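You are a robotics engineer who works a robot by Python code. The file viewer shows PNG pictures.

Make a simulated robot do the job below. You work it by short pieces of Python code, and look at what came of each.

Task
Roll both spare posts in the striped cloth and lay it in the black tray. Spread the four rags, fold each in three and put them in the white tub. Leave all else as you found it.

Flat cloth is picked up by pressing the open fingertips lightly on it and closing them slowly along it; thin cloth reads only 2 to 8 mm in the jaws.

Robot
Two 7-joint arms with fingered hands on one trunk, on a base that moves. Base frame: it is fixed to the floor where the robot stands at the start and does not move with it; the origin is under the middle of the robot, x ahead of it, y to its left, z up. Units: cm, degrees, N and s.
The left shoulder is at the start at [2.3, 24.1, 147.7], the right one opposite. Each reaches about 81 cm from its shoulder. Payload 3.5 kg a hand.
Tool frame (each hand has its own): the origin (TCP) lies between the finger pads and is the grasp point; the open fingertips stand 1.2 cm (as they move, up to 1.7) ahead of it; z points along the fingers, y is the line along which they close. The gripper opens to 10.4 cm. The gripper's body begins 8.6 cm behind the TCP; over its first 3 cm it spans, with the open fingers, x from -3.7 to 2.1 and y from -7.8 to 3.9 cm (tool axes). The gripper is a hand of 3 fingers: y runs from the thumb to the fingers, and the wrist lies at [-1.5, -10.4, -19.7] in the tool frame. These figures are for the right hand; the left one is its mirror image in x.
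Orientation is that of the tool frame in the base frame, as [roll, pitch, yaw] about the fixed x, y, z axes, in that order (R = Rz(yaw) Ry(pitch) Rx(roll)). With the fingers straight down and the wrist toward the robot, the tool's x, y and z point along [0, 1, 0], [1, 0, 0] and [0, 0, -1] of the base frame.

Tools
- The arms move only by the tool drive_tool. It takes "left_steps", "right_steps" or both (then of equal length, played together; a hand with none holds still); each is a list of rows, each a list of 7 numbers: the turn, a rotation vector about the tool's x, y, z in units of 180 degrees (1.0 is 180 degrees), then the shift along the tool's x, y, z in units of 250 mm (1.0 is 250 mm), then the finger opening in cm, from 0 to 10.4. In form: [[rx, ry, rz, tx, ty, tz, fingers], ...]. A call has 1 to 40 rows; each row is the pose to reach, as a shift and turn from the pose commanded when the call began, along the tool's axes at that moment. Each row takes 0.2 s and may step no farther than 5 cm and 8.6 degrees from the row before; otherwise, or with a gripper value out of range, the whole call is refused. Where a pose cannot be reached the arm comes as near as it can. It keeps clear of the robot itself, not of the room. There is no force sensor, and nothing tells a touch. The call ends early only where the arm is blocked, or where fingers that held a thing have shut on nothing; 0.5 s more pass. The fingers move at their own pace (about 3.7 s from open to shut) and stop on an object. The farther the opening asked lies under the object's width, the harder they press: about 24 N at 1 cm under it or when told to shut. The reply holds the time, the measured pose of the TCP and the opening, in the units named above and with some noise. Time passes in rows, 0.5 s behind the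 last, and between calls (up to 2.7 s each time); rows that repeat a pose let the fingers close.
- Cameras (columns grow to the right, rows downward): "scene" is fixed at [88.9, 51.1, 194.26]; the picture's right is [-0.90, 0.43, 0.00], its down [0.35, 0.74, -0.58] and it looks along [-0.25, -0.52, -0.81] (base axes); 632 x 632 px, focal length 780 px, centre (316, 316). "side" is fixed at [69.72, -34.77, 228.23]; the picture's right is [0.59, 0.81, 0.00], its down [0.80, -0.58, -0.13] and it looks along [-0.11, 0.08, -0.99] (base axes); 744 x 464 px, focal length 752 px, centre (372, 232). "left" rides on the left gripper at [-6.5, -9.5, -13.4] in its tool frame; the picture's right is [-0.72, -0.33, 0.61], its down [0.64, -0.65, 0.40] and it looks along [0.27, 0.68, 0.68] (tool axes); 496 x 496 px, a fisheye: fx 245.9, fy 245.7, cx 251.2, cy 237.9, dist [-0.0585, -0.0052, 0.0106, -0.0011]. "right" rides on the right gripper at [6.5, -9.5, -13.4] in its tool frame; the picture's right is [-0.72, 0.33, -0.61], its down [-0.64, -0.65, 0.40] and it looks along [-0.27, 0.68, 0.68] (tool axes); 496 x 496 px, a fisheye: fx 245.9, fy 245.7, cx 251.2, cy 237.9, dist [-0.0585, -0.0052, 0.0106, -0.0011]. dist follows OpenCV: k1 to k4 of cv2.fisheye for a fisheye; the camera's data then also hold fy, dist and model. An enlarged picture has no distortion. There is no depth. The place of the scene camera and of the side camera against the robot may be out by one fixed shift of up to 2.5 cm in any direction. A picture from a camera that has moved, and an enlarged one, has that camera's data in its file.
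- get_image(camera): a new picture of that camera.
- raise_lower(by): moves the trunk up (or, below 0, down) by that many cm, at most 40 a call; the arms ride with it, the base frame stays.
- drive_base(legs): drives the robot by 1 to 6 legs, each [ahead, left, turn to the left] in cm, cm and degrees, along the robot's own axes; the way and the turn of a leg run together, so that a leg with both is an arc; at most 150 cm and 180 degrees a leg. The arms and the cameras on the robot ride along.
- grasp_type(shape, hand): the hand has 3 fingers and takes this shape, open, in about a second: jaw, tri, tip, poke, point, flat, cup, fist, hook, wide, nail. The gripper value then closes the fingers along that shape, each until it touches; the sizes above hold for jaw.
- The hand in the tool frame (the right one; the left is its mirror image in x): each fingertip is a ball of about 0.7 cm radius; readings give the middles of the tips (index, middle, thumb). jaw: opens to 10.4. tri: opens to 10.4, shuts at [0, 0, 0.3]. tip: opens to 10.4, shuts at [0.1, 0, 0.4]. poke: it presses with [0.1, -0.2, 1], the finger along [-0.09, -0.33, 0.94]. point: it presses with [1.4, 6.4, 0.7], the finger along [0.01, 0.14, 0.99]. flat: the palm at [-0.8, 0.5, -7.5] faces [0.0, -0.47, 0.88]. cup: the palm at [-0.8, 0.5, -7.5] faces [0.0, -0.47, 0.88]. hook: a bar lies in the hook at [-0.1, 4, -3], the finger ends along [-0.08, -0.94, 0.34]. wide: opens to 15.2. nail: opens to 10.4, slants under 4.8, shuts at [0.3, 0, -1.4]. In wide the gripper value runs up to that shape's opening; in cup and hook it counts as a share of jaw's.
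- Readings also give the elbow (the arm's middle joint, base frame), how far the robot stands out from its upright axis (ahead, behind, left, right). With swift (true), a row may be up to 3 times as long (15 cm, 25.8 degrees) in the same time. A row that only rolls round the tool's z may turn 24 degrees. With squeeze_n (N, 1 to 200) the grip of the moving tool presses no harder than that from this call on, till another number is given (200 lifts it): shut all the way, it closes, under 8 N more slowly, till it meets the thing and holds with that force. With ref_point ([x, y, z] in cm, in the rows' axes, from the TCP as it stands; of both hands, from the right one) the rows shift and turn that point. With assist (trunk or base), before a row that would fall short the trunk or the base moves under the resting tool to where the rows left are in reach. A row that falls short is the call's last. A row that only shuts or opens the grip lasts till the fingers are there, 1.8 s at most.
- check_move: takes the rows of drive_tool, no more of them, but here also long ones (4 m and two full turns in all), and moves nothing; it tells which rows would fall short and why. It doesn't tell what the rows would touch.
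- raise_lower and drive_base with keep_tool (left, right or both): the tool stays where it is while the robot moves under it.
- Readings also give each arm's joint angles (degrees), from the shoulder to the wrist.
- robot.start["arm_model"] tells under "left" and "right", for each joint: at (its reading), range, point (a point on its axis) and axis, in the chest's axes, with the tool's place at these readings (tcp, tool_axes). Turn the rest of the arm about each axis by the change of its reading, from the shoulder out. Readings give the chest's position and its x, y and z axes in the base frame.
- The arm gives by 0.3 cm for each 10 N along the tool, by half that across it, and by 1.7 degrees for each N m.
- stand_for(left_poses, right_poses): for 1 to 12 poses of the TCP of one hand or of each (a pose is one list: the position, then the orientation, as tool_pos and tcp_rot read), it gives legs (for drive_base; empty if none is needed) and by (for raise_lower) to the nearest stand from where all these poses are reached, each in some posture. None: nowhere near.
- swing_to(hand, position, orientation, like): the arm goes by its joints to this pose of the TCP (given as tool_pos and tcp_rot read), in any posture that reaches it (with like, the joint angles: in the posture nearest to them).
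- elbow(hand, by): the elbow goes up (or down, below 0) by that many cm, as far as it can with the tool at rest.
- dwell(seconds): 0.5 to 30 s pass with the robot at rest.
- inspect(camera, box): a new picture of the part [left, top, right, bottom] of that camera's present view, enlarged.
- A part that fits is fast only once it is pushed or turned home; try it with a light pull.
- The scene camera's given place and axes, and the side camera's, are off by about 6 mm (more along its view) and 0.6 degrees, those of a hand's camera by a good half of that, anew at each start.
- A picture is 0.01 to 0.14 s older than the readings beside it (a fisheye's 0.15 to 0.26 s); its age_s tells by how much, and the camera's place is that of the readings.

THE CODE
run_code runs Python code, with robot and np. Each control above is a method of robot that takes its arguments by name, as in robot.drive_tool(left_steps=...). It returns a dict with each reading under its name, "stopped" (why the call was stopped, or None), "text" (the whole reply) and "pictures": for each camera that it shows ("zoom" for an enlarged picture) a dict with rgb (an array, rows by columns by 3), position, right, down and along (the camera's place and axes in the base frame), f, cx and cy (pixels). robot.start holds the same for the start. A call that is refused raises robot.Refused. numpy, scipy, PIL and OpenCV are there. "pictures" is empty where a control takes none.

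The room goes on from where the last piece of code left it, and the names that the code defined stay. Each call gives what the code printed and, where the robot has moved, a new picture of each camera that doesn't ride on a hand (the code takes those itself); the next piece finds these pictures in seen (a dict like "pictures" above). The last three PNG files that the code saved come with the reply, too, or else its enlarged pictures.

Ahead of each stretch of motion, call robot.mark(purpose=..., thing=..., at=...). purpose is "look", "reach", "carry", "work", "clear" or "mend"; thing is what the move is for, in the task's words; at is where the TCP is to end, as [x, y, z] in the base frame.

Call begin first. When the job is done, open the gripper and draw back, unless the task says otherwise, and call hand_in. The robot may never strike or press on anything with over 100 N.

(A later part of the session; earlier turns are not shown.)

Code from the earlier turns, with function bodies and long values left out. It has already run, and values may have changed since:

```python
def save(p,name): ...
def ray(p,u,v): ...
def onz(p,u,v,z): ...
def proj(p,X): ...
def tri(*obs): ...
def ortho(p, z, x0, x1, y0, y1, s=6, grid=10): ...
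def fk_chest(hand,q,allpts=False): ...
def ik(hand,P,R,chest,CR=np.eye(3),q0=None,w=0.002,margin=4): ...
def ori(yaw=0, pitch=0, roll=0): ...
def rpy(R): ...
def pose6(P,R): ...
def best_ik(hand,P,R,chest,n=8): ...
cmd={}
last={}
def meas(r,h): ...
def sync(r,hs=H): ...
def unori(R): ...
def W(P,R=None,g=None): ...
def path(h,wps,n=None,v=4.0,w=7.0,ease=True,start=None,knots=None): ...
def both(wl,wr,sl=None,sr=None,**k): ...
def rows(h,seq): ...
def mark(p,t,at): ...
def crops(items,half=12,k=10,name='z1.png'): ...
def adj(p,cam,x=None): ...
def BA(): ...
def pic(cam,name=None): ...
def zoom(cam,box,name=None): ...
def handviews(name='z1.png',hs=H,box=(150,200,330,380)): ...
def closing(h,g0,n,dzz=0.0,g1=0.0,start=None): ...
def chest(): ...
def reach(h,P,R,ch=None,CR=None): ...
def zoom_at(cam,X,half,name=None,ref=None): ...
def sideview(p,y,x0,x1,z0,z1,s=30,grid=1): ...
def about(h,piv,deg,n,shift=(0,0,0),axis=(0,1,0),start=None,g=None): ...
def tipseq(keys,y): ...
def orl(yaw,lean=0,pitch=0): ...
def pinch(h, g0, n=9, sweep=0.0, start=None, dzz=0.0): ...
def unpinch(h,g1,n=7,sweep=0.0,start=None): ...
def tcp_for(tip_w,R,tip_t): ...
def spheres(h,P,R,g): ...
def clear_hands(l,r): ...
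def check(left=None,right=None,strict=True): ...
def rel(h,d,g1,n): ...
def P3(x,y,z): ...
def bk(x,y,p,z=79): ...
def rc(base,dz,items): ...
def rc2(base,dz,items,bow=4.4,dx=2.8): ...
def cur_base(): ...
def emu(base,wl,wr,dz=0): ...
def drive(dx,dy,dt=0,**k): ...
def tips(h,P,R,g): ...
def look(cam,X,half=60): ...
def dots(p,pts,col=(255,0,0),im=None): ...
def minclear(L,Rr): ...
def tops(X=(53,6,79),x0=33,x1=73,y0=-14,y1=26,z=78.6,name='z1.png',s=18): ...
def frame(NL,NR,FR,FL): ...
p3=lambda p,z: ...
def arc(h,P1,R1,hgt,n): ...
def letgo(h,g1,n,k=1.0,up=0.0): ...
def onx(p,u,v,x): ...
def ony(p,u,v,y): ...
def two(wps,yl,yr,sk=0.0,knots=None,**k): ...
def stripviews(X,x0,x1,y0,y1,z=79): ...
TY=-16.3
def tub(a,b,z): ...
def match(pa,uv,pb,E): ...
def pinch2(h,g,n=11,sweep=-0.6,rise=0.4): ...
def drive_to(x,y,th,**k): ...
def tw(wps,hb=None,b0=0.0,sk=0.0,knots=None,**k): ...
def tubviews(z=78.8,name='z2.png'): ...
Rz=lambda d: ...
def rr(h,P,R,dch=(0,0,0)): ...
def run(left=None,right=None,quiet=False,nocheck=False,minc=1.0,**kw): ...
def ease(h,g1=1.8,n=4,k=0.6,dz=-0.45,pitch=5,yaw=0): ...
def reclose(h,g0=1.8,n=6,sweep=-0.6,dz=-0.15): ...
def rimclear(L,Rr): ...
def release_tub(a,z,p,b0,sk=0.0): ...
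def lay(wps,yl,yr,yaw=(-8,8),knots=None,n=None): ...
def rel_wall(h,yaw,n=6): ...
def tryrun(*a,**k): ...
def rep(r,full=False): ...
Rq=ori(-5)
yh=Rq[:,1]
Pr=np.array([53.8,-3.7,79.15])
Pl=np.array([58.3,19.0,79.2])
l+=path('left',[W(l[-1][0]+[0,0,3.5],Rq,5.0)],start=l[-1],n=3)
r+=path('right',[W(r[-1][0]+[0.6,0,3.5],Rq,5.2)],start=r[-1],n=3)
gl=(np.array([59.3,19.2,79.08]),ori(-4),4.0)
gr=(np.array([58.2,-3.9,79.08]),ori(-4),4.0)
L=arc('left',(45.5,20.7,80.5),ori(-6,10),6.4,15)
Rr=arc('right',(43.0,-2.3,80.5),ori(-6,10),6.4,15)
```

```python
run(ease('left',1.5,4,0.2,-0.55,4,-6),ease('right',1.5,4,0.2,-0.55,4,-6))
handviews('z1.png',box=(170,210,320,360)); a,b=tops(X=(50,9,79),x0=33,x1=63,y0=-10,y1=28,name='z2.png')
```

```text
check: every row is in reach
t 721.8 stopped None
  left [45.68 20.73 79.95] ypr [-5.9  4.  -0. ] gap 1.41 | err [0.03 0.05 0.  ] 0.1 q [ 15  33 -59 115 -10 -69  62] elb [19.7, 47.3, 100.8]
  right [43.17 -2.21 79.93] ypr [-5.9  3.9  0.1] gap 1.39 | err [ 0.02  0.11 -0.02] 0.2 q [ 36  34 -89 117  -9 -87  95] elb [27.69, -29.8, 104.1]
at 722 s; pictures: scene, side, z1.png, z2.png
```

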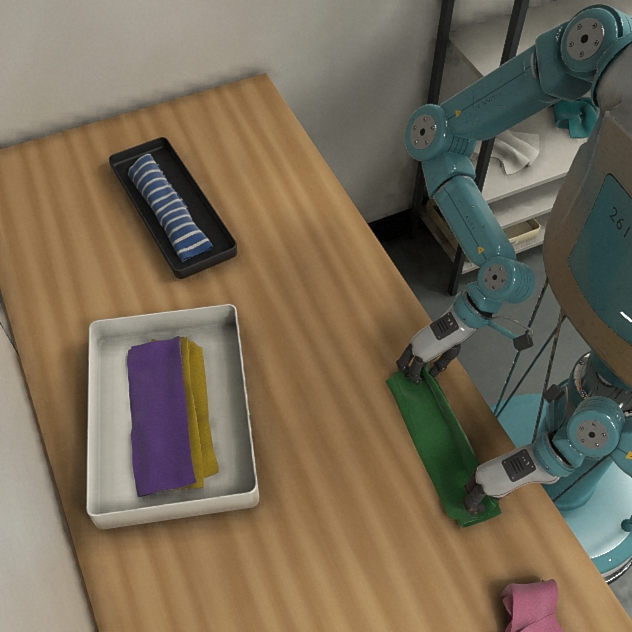

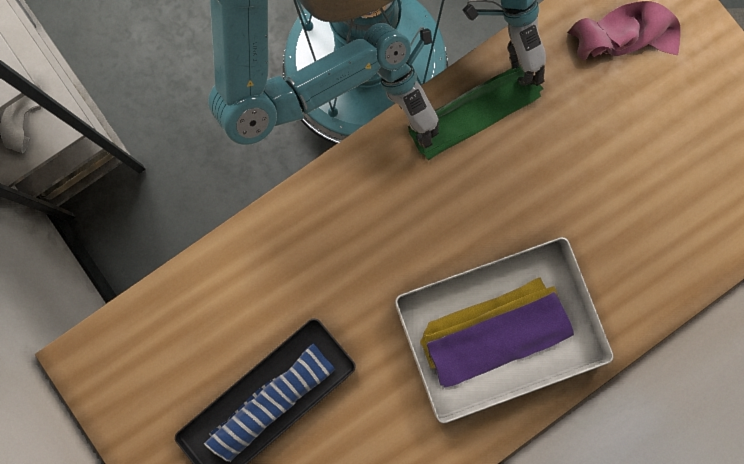

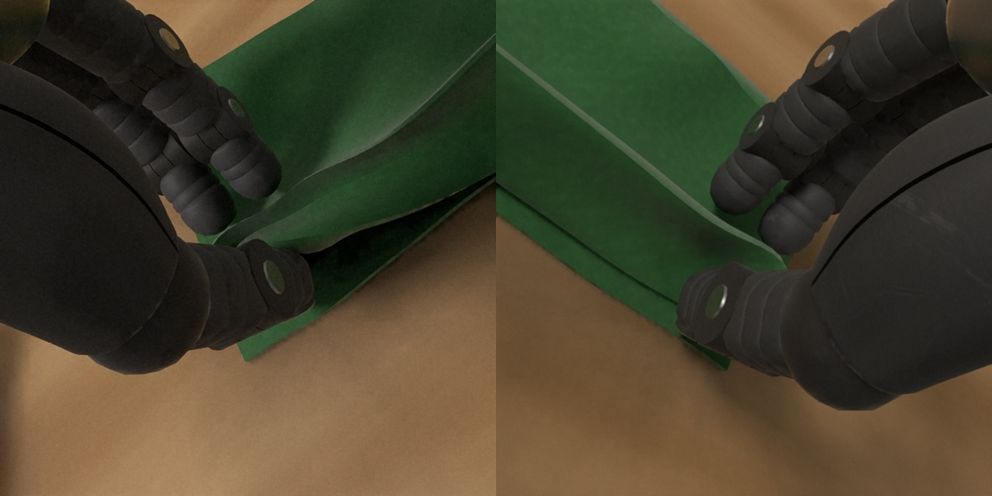

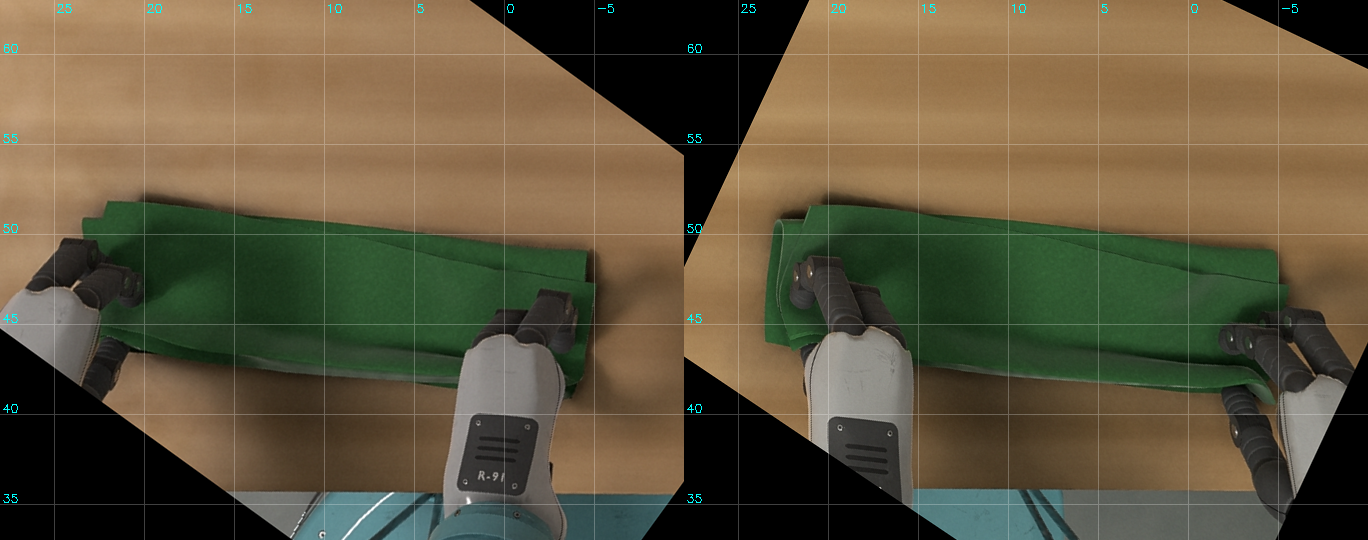

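```python
L=reclose('left',1.5,6,-0.5,-0.1); Rr=reclose('right',1.5,6,-0.3,-0.1)
L+=[L[-1]]; Rr+=[Rr[-1]]
mark('reach','green rag',cmd['left'][0])
run(L,Rr,squeeze_n=20)
print(last['left_fingertips'],last['right_fingertips'])
handviews('z1.png',box=(170,210,320,360))
```

```text
check: every row is in reach
t 724.3 stopped None
  left [45.34 20.79 79.82] ypr [-5.9  4.1 -0. ] gap 0.45 | err [ 0.07  0.07 -0.03] 0.1 q [ 15  33 -59 116 -10 -69  62] elb [19.4, 47.4, 100.8]
  right [42.93 -2.21 79.81] ypr [-5.9  4.   0.1] gap 0.53 | err [ 0.01  0.08 -0.04] 0.1 q [ 36  34 -89 117  -9 -87  95] elb [27.6, -29.8, 104.0]
[[-0.34, 0.89, 0.4], [1.09, 0.72, 0.27], [0.0, -0.56, 0.21]] [[0.63, 0.69, 0.24], [-1.08, 0.5, 0.19], [-0.01, -0.45, 0.12]]
at 725 s; pictures: scene, side, z1.png
```

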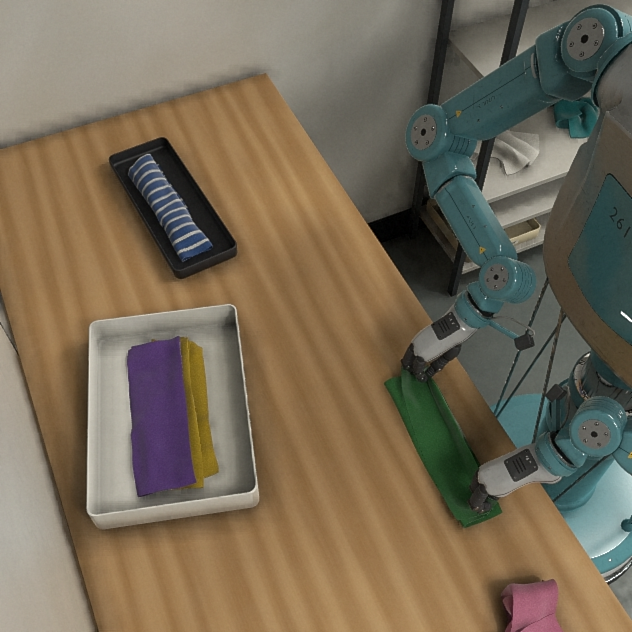

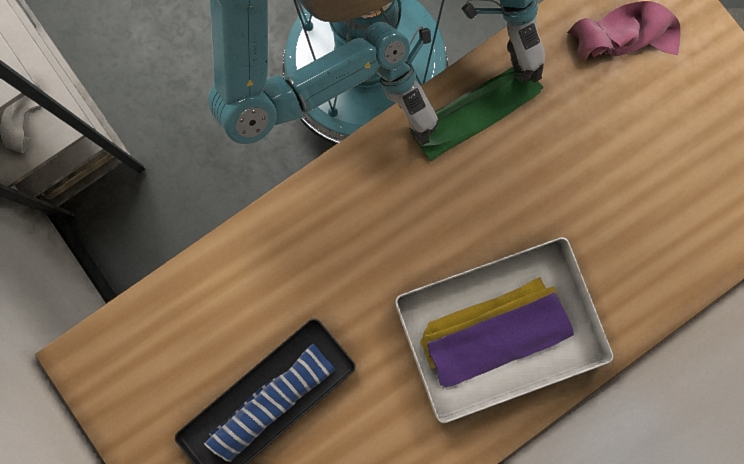

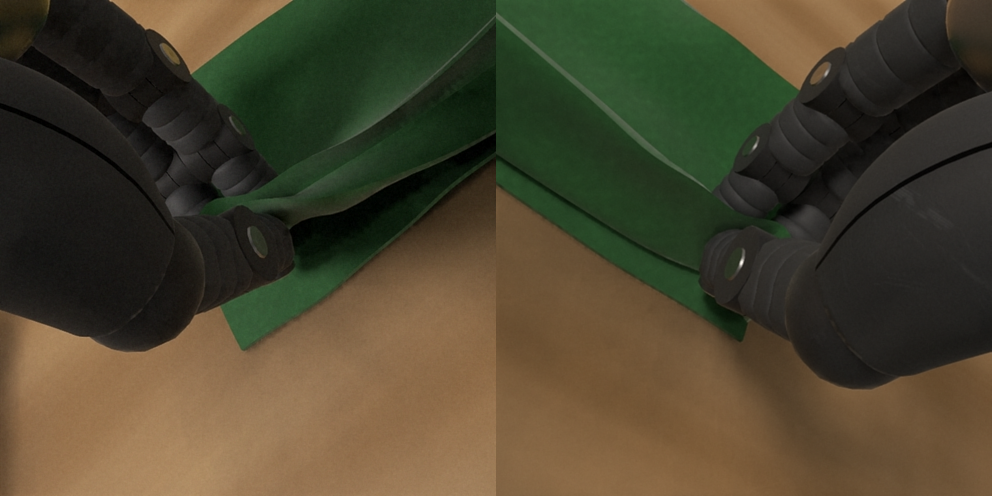

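```python
mark('carry','green rag',tub(-2,11.6,83))
c=np.array([0,8.5,0]); e=np.array([np.sin(np.radians(6)),np.cos(np.radians(6)),0])*11.55
def pair(wps,**k): return both([W(np.array([x,y,z])+e,ori(-6,p)) for x,y,z,p in wps],[W(np.array([x,y,z])-e,ori(-6,p)) for x,y,z,p in wps],**k)
L,Rr=pair([(48.5,8.9,88,8),(53.5,8.3,97.5,12),(58.5,7.8,106.5,16)],n=13)
tryrun(L,Rr)
zs=zoom_at('scene',[58,8,96],100,'z1.png'); zd=zoom_at('side',[58,8,96],75,'z2.png')
zl=pic('left'); zr=pic('right'); save(np.hstack([zl['rgb'],zr['rgb']]),'z3.png')
```

```text
check: every row is in reach
t 727.9 stopped None
  left [ 59.71  19.43 106.52] ypr [-5.9 16.1 -0.1] gap 0.41 | err [0.   0.14 0.02] 0.2 q [ 47  24 -44 123  13 -94  46] elb [34.0, 43.4, 107.1]
  right [ 57.29  -3.64 106.53] ypr [-5.8 16.  -0.1] gap 0.22 | err [-0.    0.05  0.03] 0.2 q [  64   34  -66  128   18 -103   76] elb [37.2, -29.9, 114.3]
at 729 s; pictures: scene, side, z1.png, z2.png, z3.png
```

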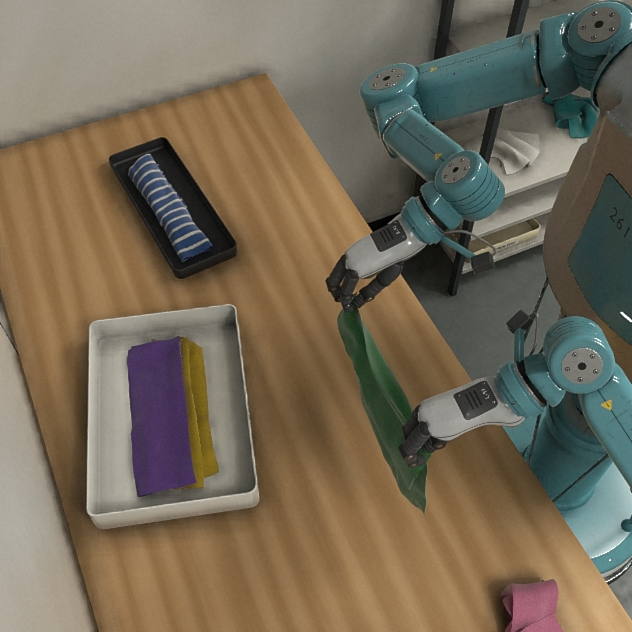

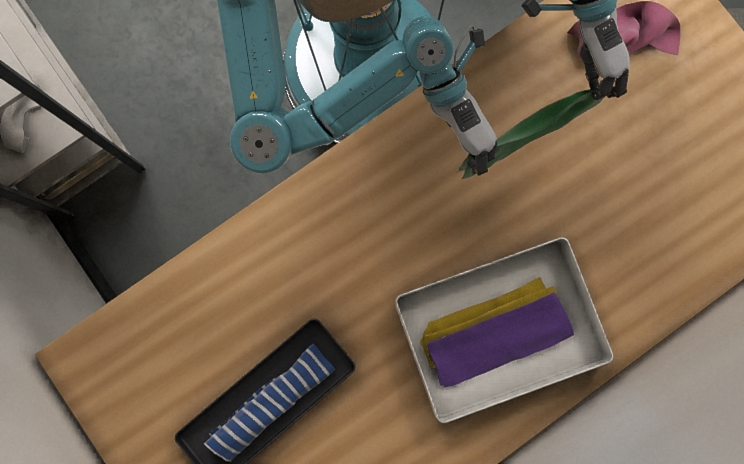

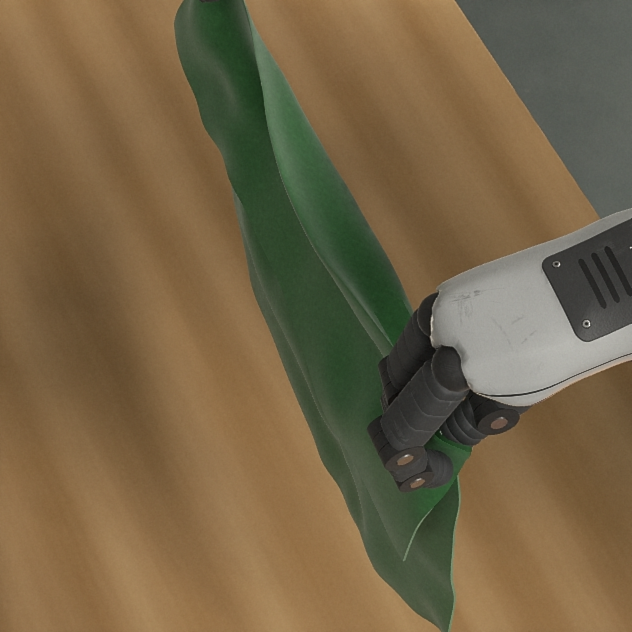

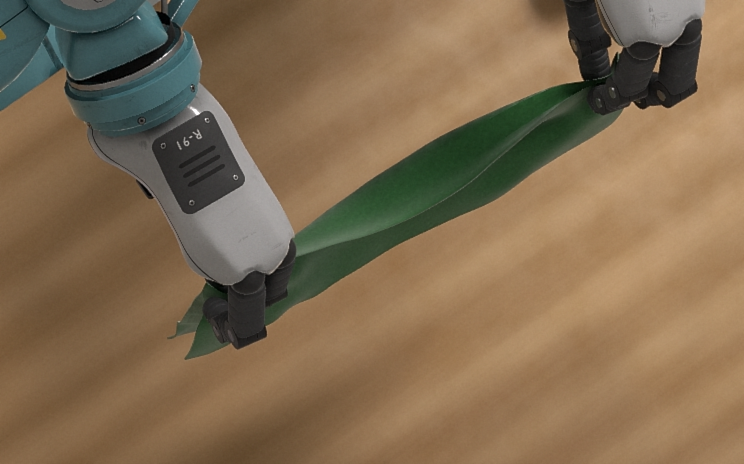

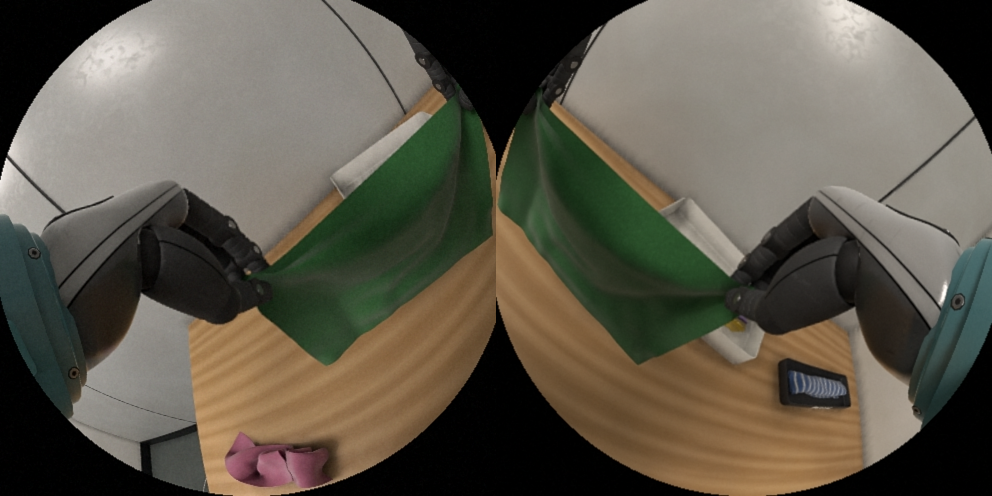

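```python
print('BL',tri((zs,447,634),(zl,328,365)))
print('BR',tri((zd,167,338),(zr,143,364)))
print('flapR',tri((zd,185,359),(zs,174,25)),'flapL',ony(zs,405,560,21.3))
ts=zoom_at('scene',[85,-13,81],110,'z1.png'); td=zoom_at('side',[85,-13,81],70,'z2.png')
```

```text
BL (array([58.64, 22.27, 91.62]), [0.2, 0.2])
BR (array([55.32, -3.74, 88.45]), [0.0, 0.0])
flapR (array([ 58.13,  -6.26, 100.19]), [0.05, 0.05]) flapL [ 61.44  21.3  100.61]
at 729 s; pictures: z1.png, z2.png
```

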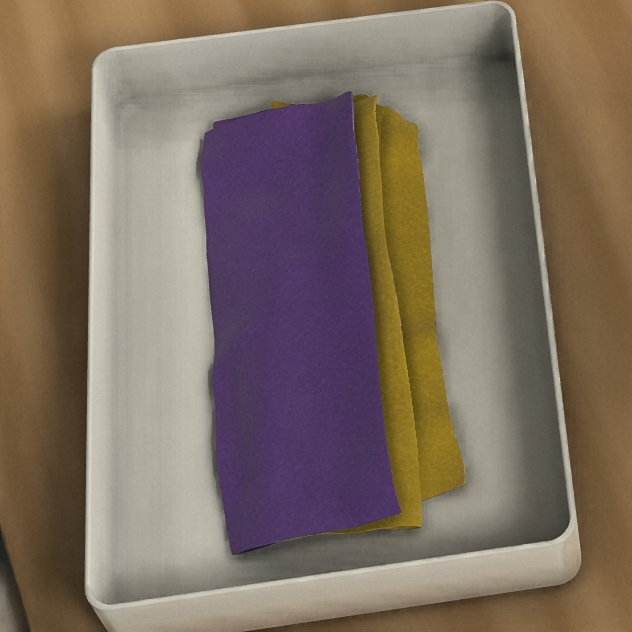

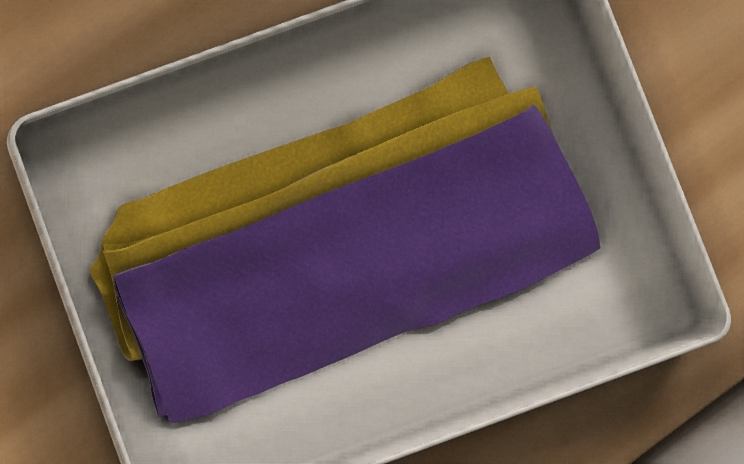

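```python
print('purple',tri((ts,400,513),(td,535,106)),tri((ts,351,92),(td,113,274)),tri((ts,231,554),(td,600,247)),tri((ts,214,122),(td,168,421)))
zs=zoom_at('scene',[59,21,95],45,'z1.png'); zl2=look('left',(58.6,21,90),40); zr2=look('right',(58.6,21,90),35); save(np.hstack([zl2['rgb'],zr2['rgb']]),'z3.png')
```

```text
purple (array([84.78, -0.51, 79.73]), [0.06, 0.06]) (array([ 78.06, -26.6 ,  81.03]), [0.05, 0.05]) (array([93.7 , -2.37, 79.19]), [0.01, 0.01]) (array([ 86.46, -28.92,  79.87]), [0.27, 0.27])
at 729 s; pictures: z1.png, z3.png
```

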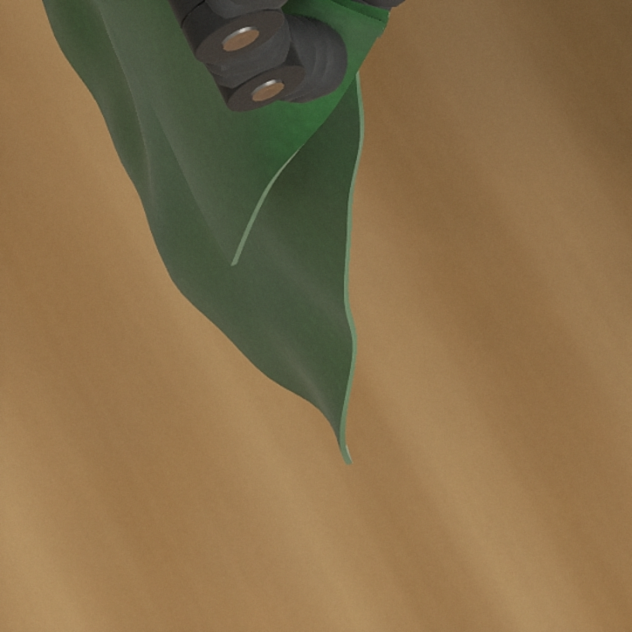

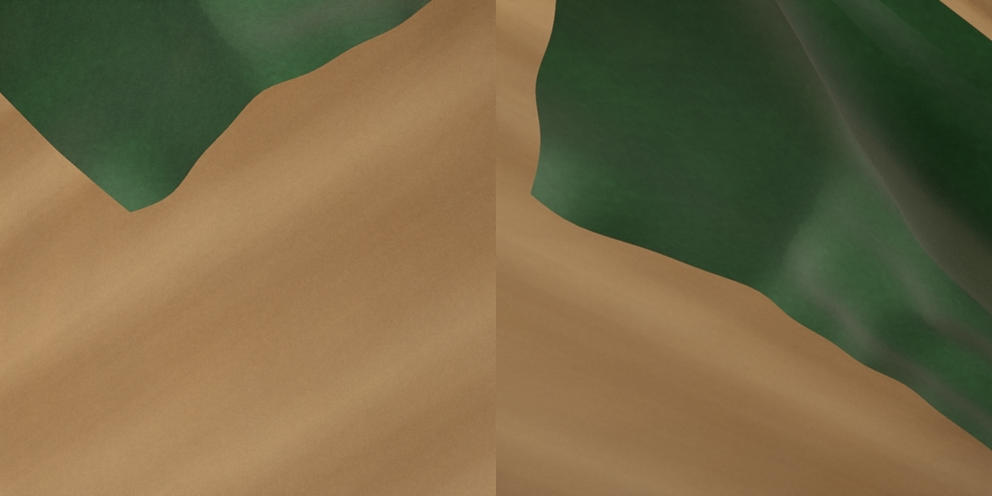

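```python
print(tri((zs,349,462),(zl2,130,211),(zr2,35,194)))
zl3=look('left',(56,-4,89),35); zr3=look('right',(56,-4,89),40); save(np.hstack([zl3['rgb'],zr3['rgb']]),'z3.png')
```

```text
(array([58.68, 22.82, 91.33]), [0.09, 0.07, 0.15])
at 729 s; pictures: z3.png
```

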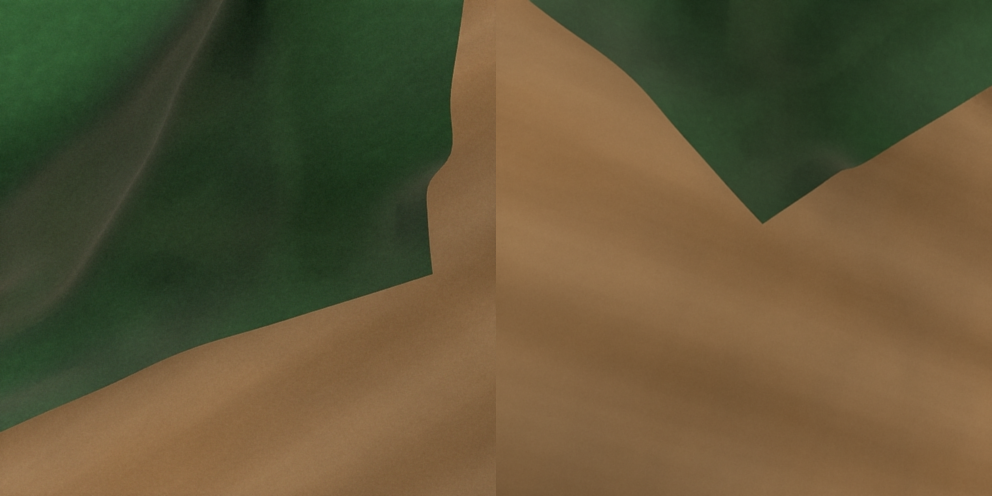

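```python
print(tri((zl3,432,274),(zr3,266,223)))
r=drive_to(17.3,-8,-8)
HB=11.45; B0=-0.6
def tw2(wps,b0,knots=None,**k):
    # wps: (a,z,pitch,skew a (left +), dz (right +))
    return both([W(tub(a+sk,b0+np.sqrt(HB**2-dz**2-sk**2),z-dz),ori(TY,p)) for a,z,p,sk,dz in wps],[W(tub(a-sk,b0-np.sqrt(HB**2-dz**2-sk**2),z+dz),ori(TY,p)) for a,z,p,sk,dz in wps],knots=knots,**k)
HB=11.55
wps=[(-9.5,104,16,0,1.3),(-4.9,98.5,16,0,1.45),(-3.1,96.8,17,0,1.45),(-0.9,94.6,19,0,1.4),(3.6,89.3,24,-0.3,1.1),(3.9,87.2,24,-0.3,0.9)]
L,Rr=tw2(wps,B0,knots=[3.2,2.4,1.3,1.5,2.8,1.3],n=18)
print(rimclear(L,Rr))
tryrun(L,Rr)
ts,td=tubviews(80.5)
save(np.hstack([look('left',tub(-1,6,81),90)['rgb'],look('right',tub(-1,-7,81),90)['rgb']]),'z3.png')
```

```text
(array([55.01, -3.56, 88.77]), [0.06, 0.06])
t 731.4 stopped None
  left [ 69.16  -4.65 106.5 ] ypr [-14.6  16.1  -0.1] gap 0.41 | err [0. 0. 0.] 0.0 q [ 47  24 -44 123  13 -94  46] elb [47.4, 22.9, 107.1]
  right [ 63.29 -27.08 106.53] ypr [-14.5  16.   -0.1] gap 0.2 | err [0. 0. 0.] 0.0 q [  64   34  -66  128   18 -103   76] elb [39.4, -50.0, 114.2]
[17.06, -7.22, -8.2]
4.61
check: every row is in reach
t 736.2 stopped None
  left [90.71 -4.06 86.3 ] ypr [-16.3  23.9   0.1] gap 0.41 | err [-0.06 -0.07  0.  ] 0.1 q [ 55   5 -42  34   5 -18  33] elb [49.8, 12.7, 108.8]
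  right [ 84.88 -26.29  88.13] ypr [-16.5  23.9   0.3] gap 0.2 | err [-0.   -0.04  0.03] 0.3 q [ 62   4 -75  45  -6 -47  84] elb [44.0, -35.1, 110.6]
at 736 s; pictures: scene, side, z2.png, z3.png
```

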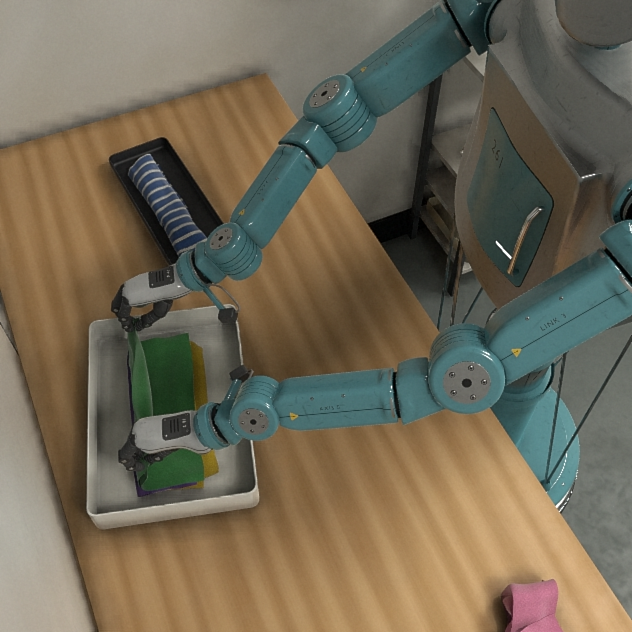

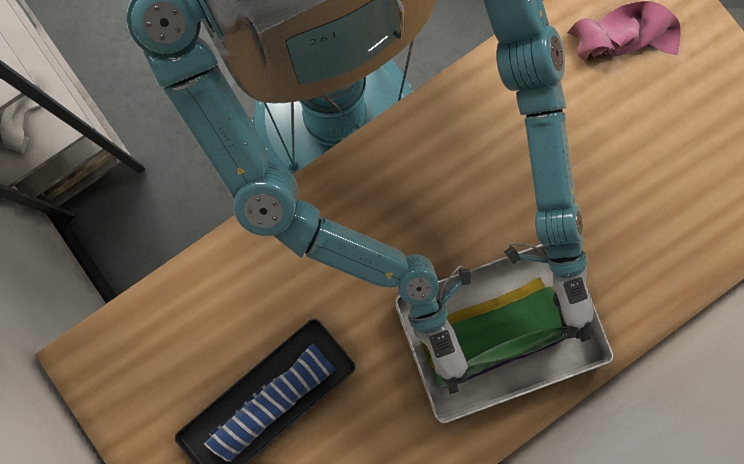

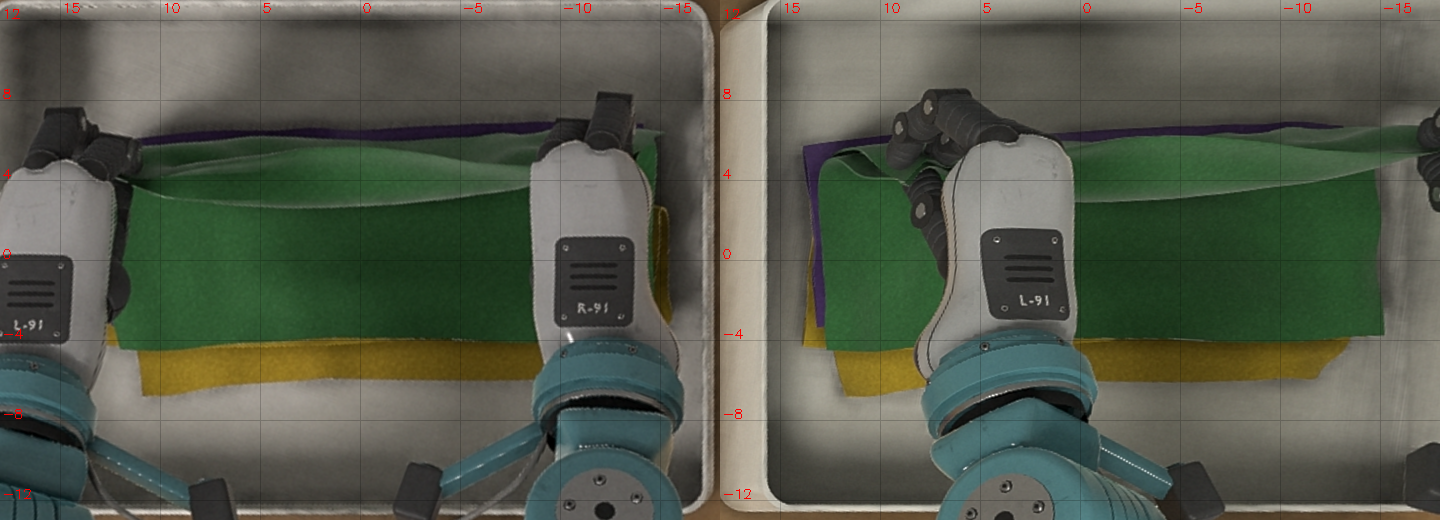

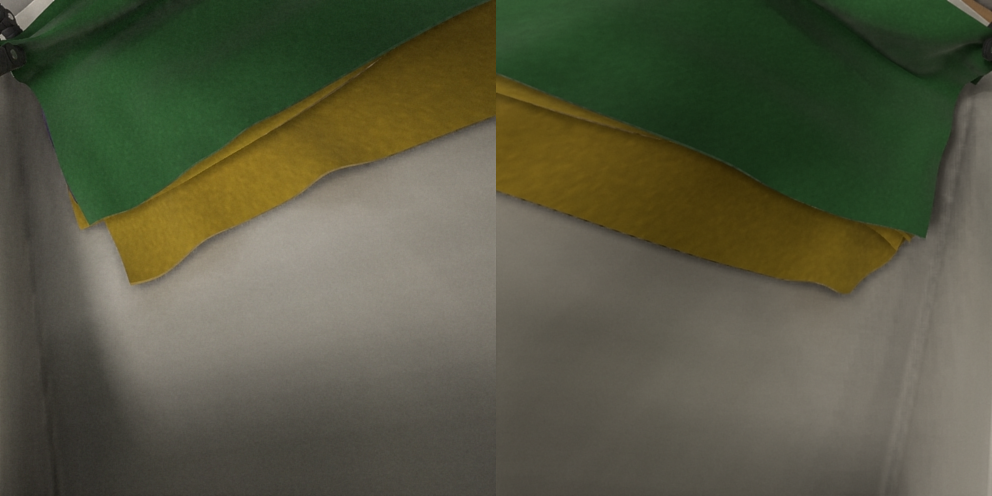

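```python
L,Rr=tw2([(1.6,86.6,23,-0.1,0.7),(-0.8,84.9,21,0.15,0.4),(-2.0,82.4,20,0.3,0.15)],B0,knots=[1.4,1.4,1.4],n=9)
print(rimclear(L,Rr))
tryrun(L,Rr)
ts,td=tubviews(81.2)
save(np.hstack([look('left',tub(0,7,82),90)['rgb'],look('right',tub(0,-8,82),90)['rgb']]),'z3.png')
```

```text
3.07
check: every row is in reach
t 738.6 stopped None
  left [85.7  -2.57 82.21] ypr [-16.1  19.8  -0.1] gap 0.39 | err [ 0.01 -0.1  -0.04] 0.3 q [ 44  10 -40  51   3 -26  35] elb [46.4, 16.1, 104.7]
  right [ 78.64 -24.47  82.6 ] ypr [-16.4  20.1   0. ] gap 0.2 | err [ 0.01 -0.01  0.05] 0.1 q [ 54   8 -78  57  -9 -54  88] elb [41.3, -37.0, 107.3]
at 739 s; pictures: scene, side, z2.png, z3.png
```

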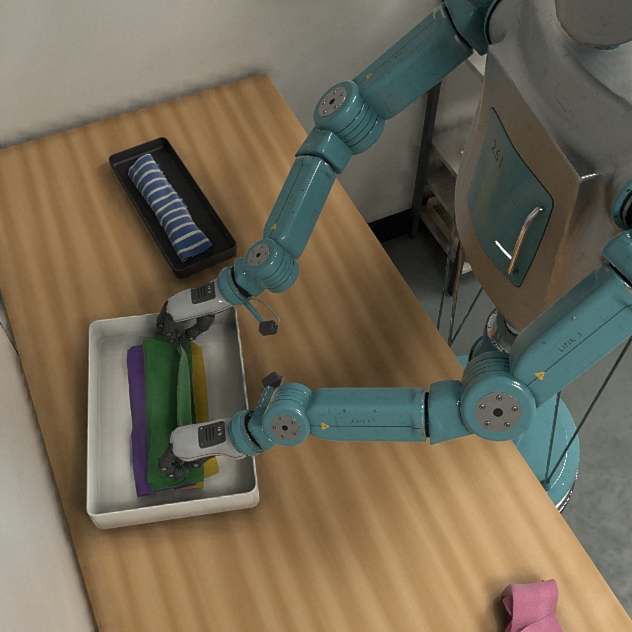

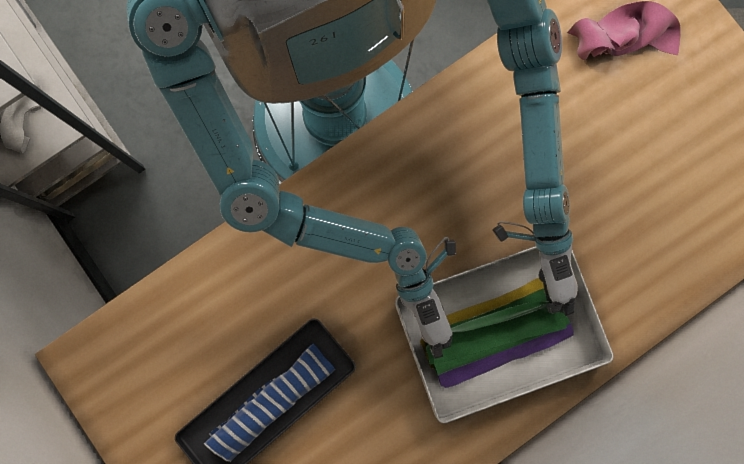

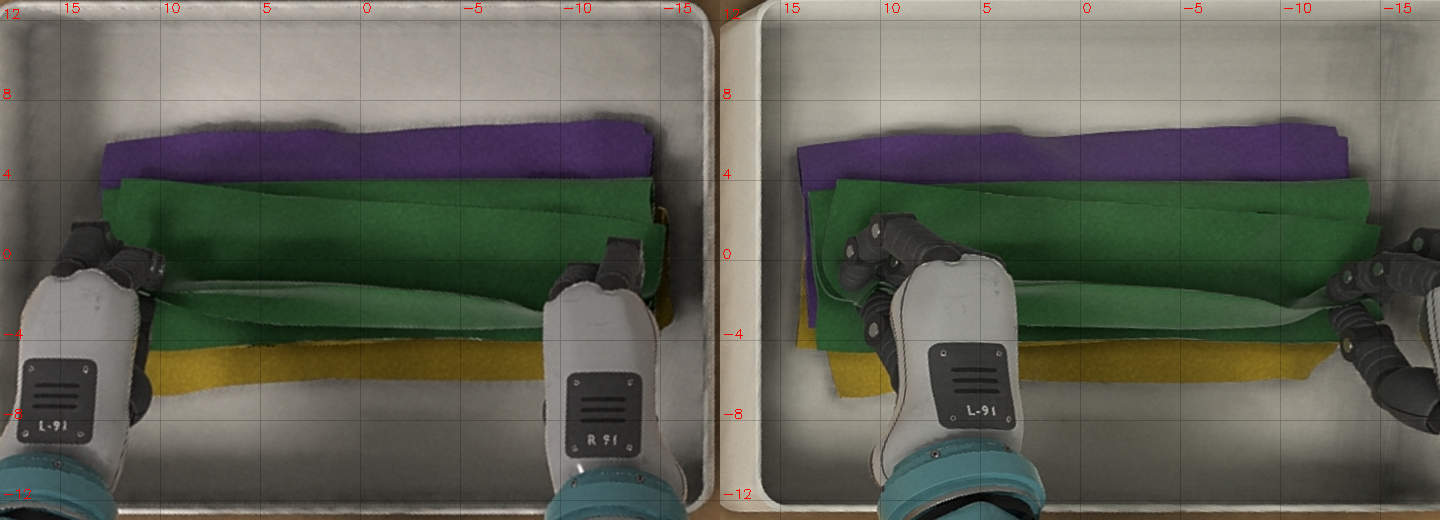

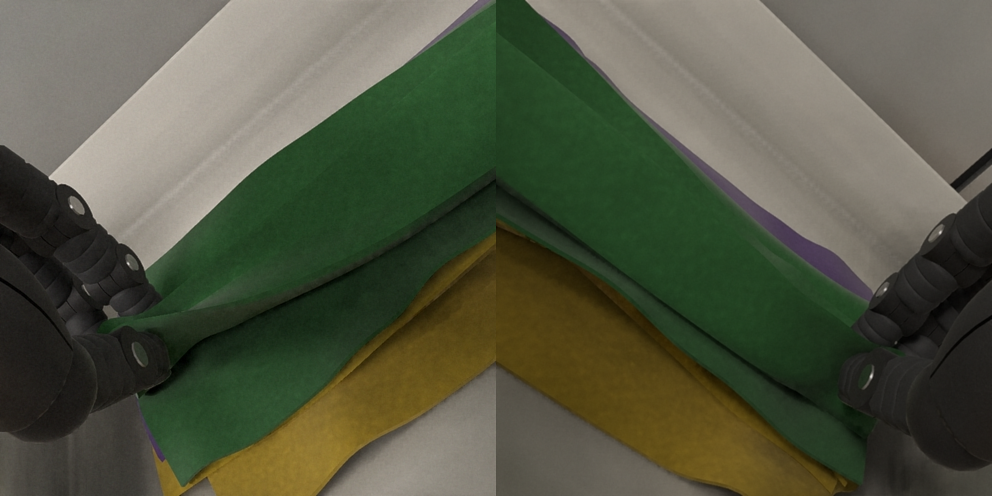

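```python
L=[];Rr=[]
for u in np.arange(1,9)/8:
    L.append((tub(-1.7+0.1*u,B0+HB,82.25+0.05*u),ori(TY,20-16*u),3.6*u)); Rr.append((tub(-2.3+0.7*u,B0-HB,82.55-0.15*u),ori(TY,20-16*u),3.6*u))
L2,R2=both([W(tub(-1.9,B0+HB,85),ori(TY,5),3.8),W(tub(-4,B0+HB,89.5),ori(TY,8),3.8),W(tub(-13,B0+HB+2,96),ori(TY+5,10),3.6)],
           [W(tub(-1.9,B0-HB,85),ori(TY,5),3.8),W(tub(-4,B0-HB,89.5),ori(TY,8),3.8),W(tub(-14,B0-HB-2,96),ori(TY+5,10),3.6)],sl=L[-1],sr=Rr[-1],knots=[1.5,1.8,3.5],n=9)
print(rimclear(L+L2,Rr+R2))
mark('clear','green rag',L2[-1][0])
tryrun(L+L2,Rr+R2)
ts,td=tubviews(81.2); save(ts,'z1.png')
save(np.hstack([look('left',tub(1,3,81),80)['rgb'],look('right',tub(1,-4,81),80)['rgb']]),'z3.png')
```

```text
3.04
check: every row is in reach
t 742.5 stopped None
  left [75.42  2.62 96.  ] ypr [-11.4   9.9   0.1] gap 3.72 | err [ 0.01 -0.01  0.  ] 0.2 q [ 41  32 -42 105  18 -73  42] elb [44.8, 27.4, 106.5]
  right [ 66.83 -23.14  95.98] ypr [-11.6  10.3   0.3] gap 3.65 | err [-0.01 -0.04 -0.02] 0.5 q [ 59  27 -74 109  13 -88  76] elb [39.9, -46.5, 110.8]
at 743 s; pictures: scene, side, z2.png, z1.png, z3.png
```

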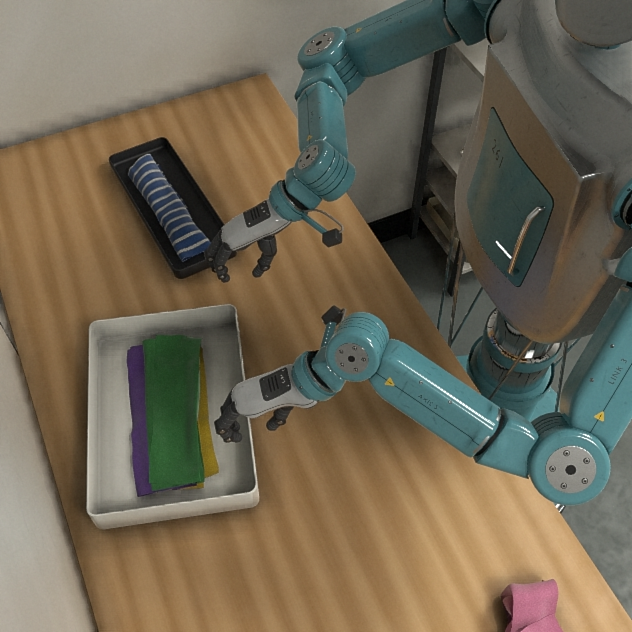

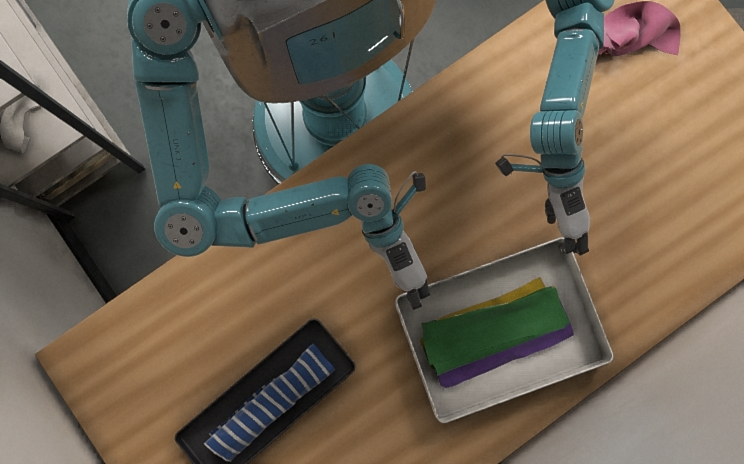

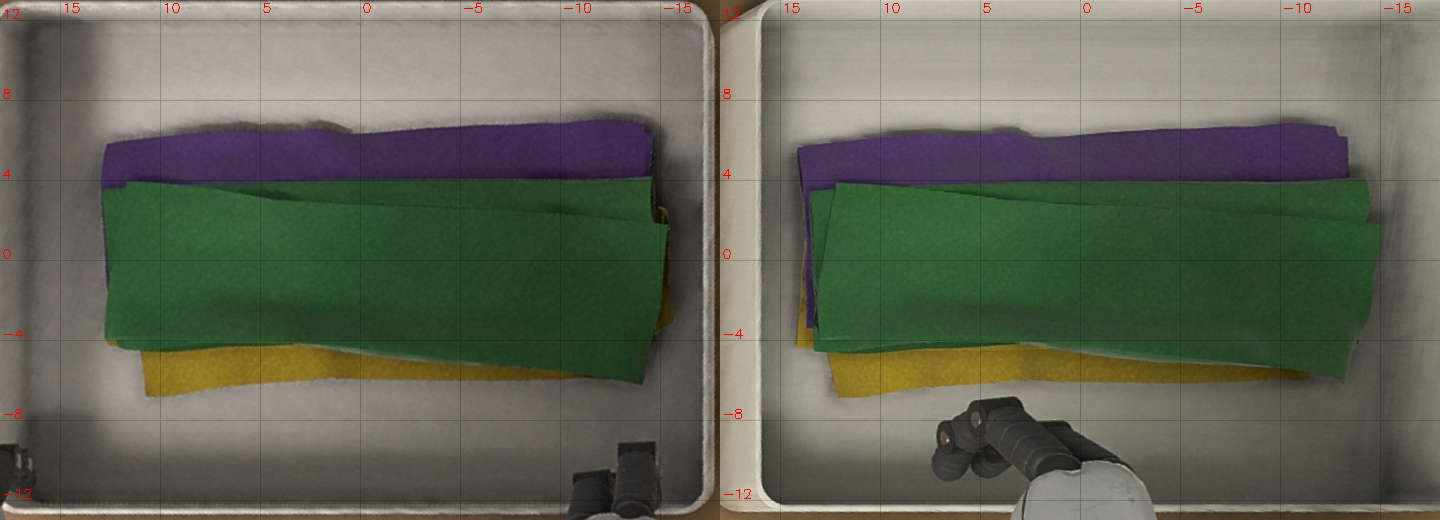

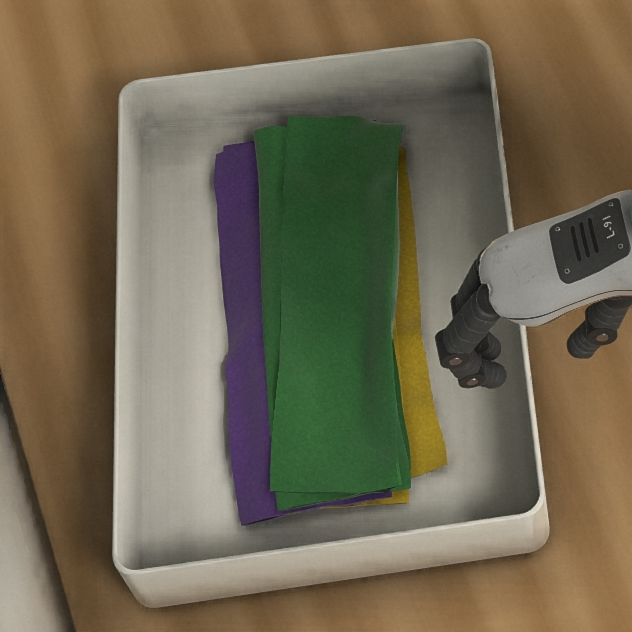

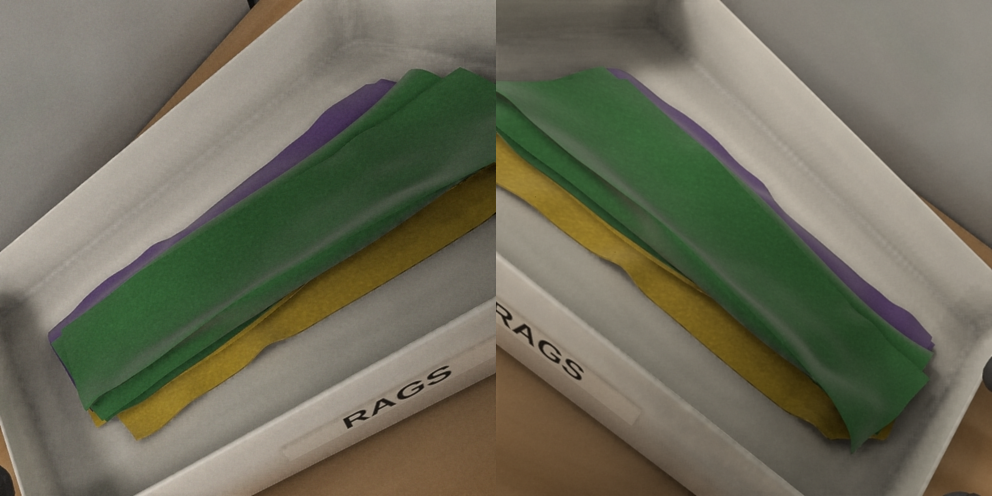

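```python
import linecache
ks=sorted([k for k in linecache.cache if 'code' in k and k.startswith(('code','<code'))],key=lambda s:int(''.join(c for c in s if c.isdigit()) or 0))
print(ks[-60:])
p=pic('side'); save(p,'a.png')
z=zoom_at('side',(52,44,80),75,'b.png')
p=pic('scene'); save(p,'c.png')
```

```text
['code218', 'code219', 'code220', 'code221', 'code222', 'code223', 'code224', 'code225', 'code226', 'code227', 'code228', 'code229', 'code230', 'code231', 'code232', 'code233', 'code234', 'code235', 'code236', 'code237', 'code238', 'code239', 'code240', 'code241', 'code242', 'code243', 'code244', 'code245', 'code246', 'code247', 'code248', 'code249', 'code250', 'code251', 'code252', 'code253', 'code254', 'code255', 'code256', 'code257', 'code258', 'code259', 'code260', 'code261', 'code262', 'code263', 'code264', 'code265', 'code266', 'code267', 'code268', 'code269', 'code270', 'code271', 'code272', 'code273', 'code274', 'code275', 'code276', 'code277']
at 743 s; pictures: a.png, b.png, c.png
```

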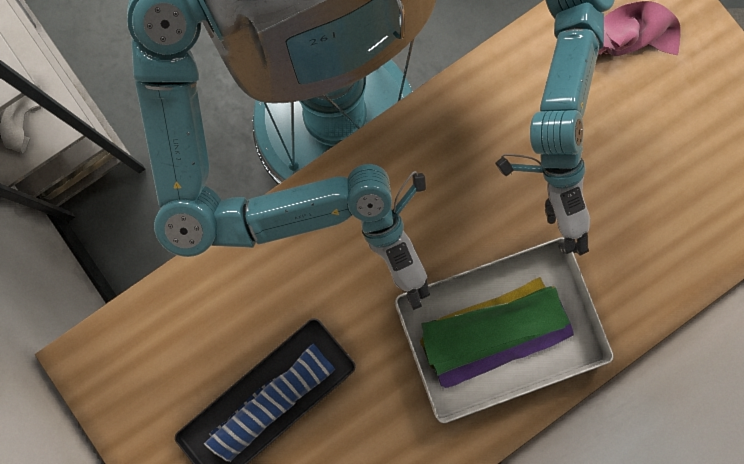

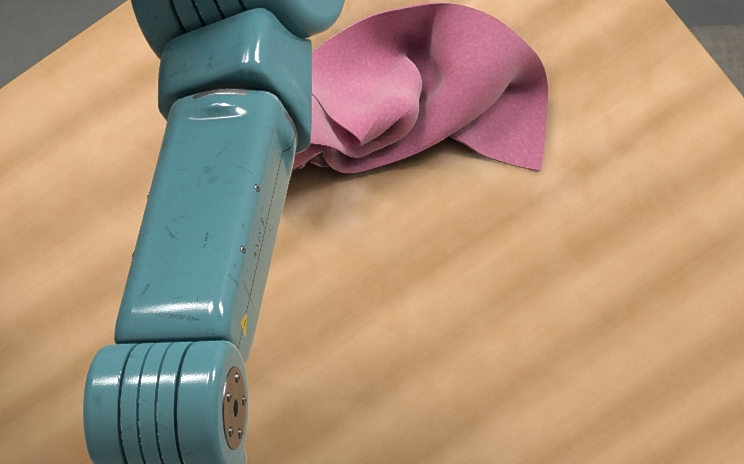

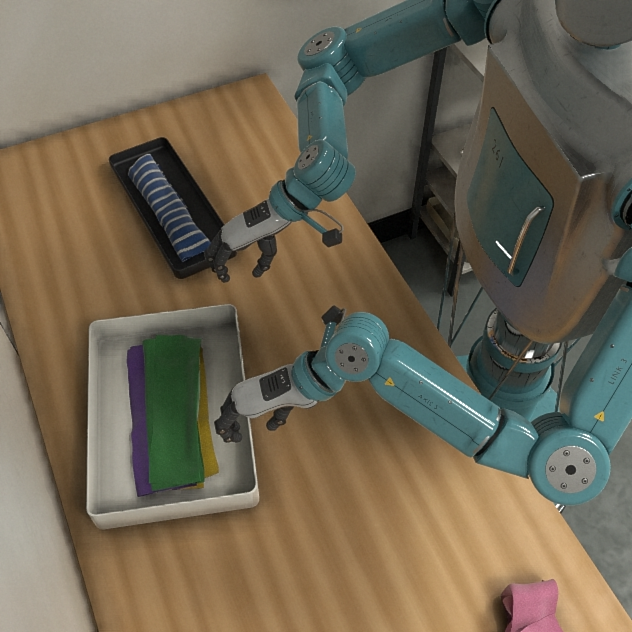

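```python
mark('reach','pink rag',(59,49.5,79))
r=drive_to(8.4,28,0)
print(last['left_tool_pos'],last['right_tool_pos'])
zd=zoom_at('side',[52,44,80],42,'z1.png')
zl=look('left',(53,44,80),100); zr=look('right',(53,44,80),90); save(np.hstack([zl['rgb'],zr['rgb']]),'z3.png')
zs=zoom_at('scene',[50,36,80],70,'z2.png')
```

```text
t 745.1 stopped None
  left [64.66 45.49 95.99] ypr [-2.8  9.9  0. ] gap 3.72 | err [0. 0. 0.] 0.0 q [ 41  32 -42 105  18 -73  42] elb [30.7, 65.4, 106.5]
  right [60.12 18.83 96.01] ypr [-3.  10.3  0.2] gap 3.65 | err [0. 0. 0.] 0.0 q [ 59  27 -73 109  14 -87  76] elb [36.9, -8.3, 110.8]
[8.41, 27.21, 0.3]
[64.66, 45.49, 95.99] [60.12, 18.83, 96.01]
at 745 s; pictures: scene, side, z1.png, z3.png, z2.png
```

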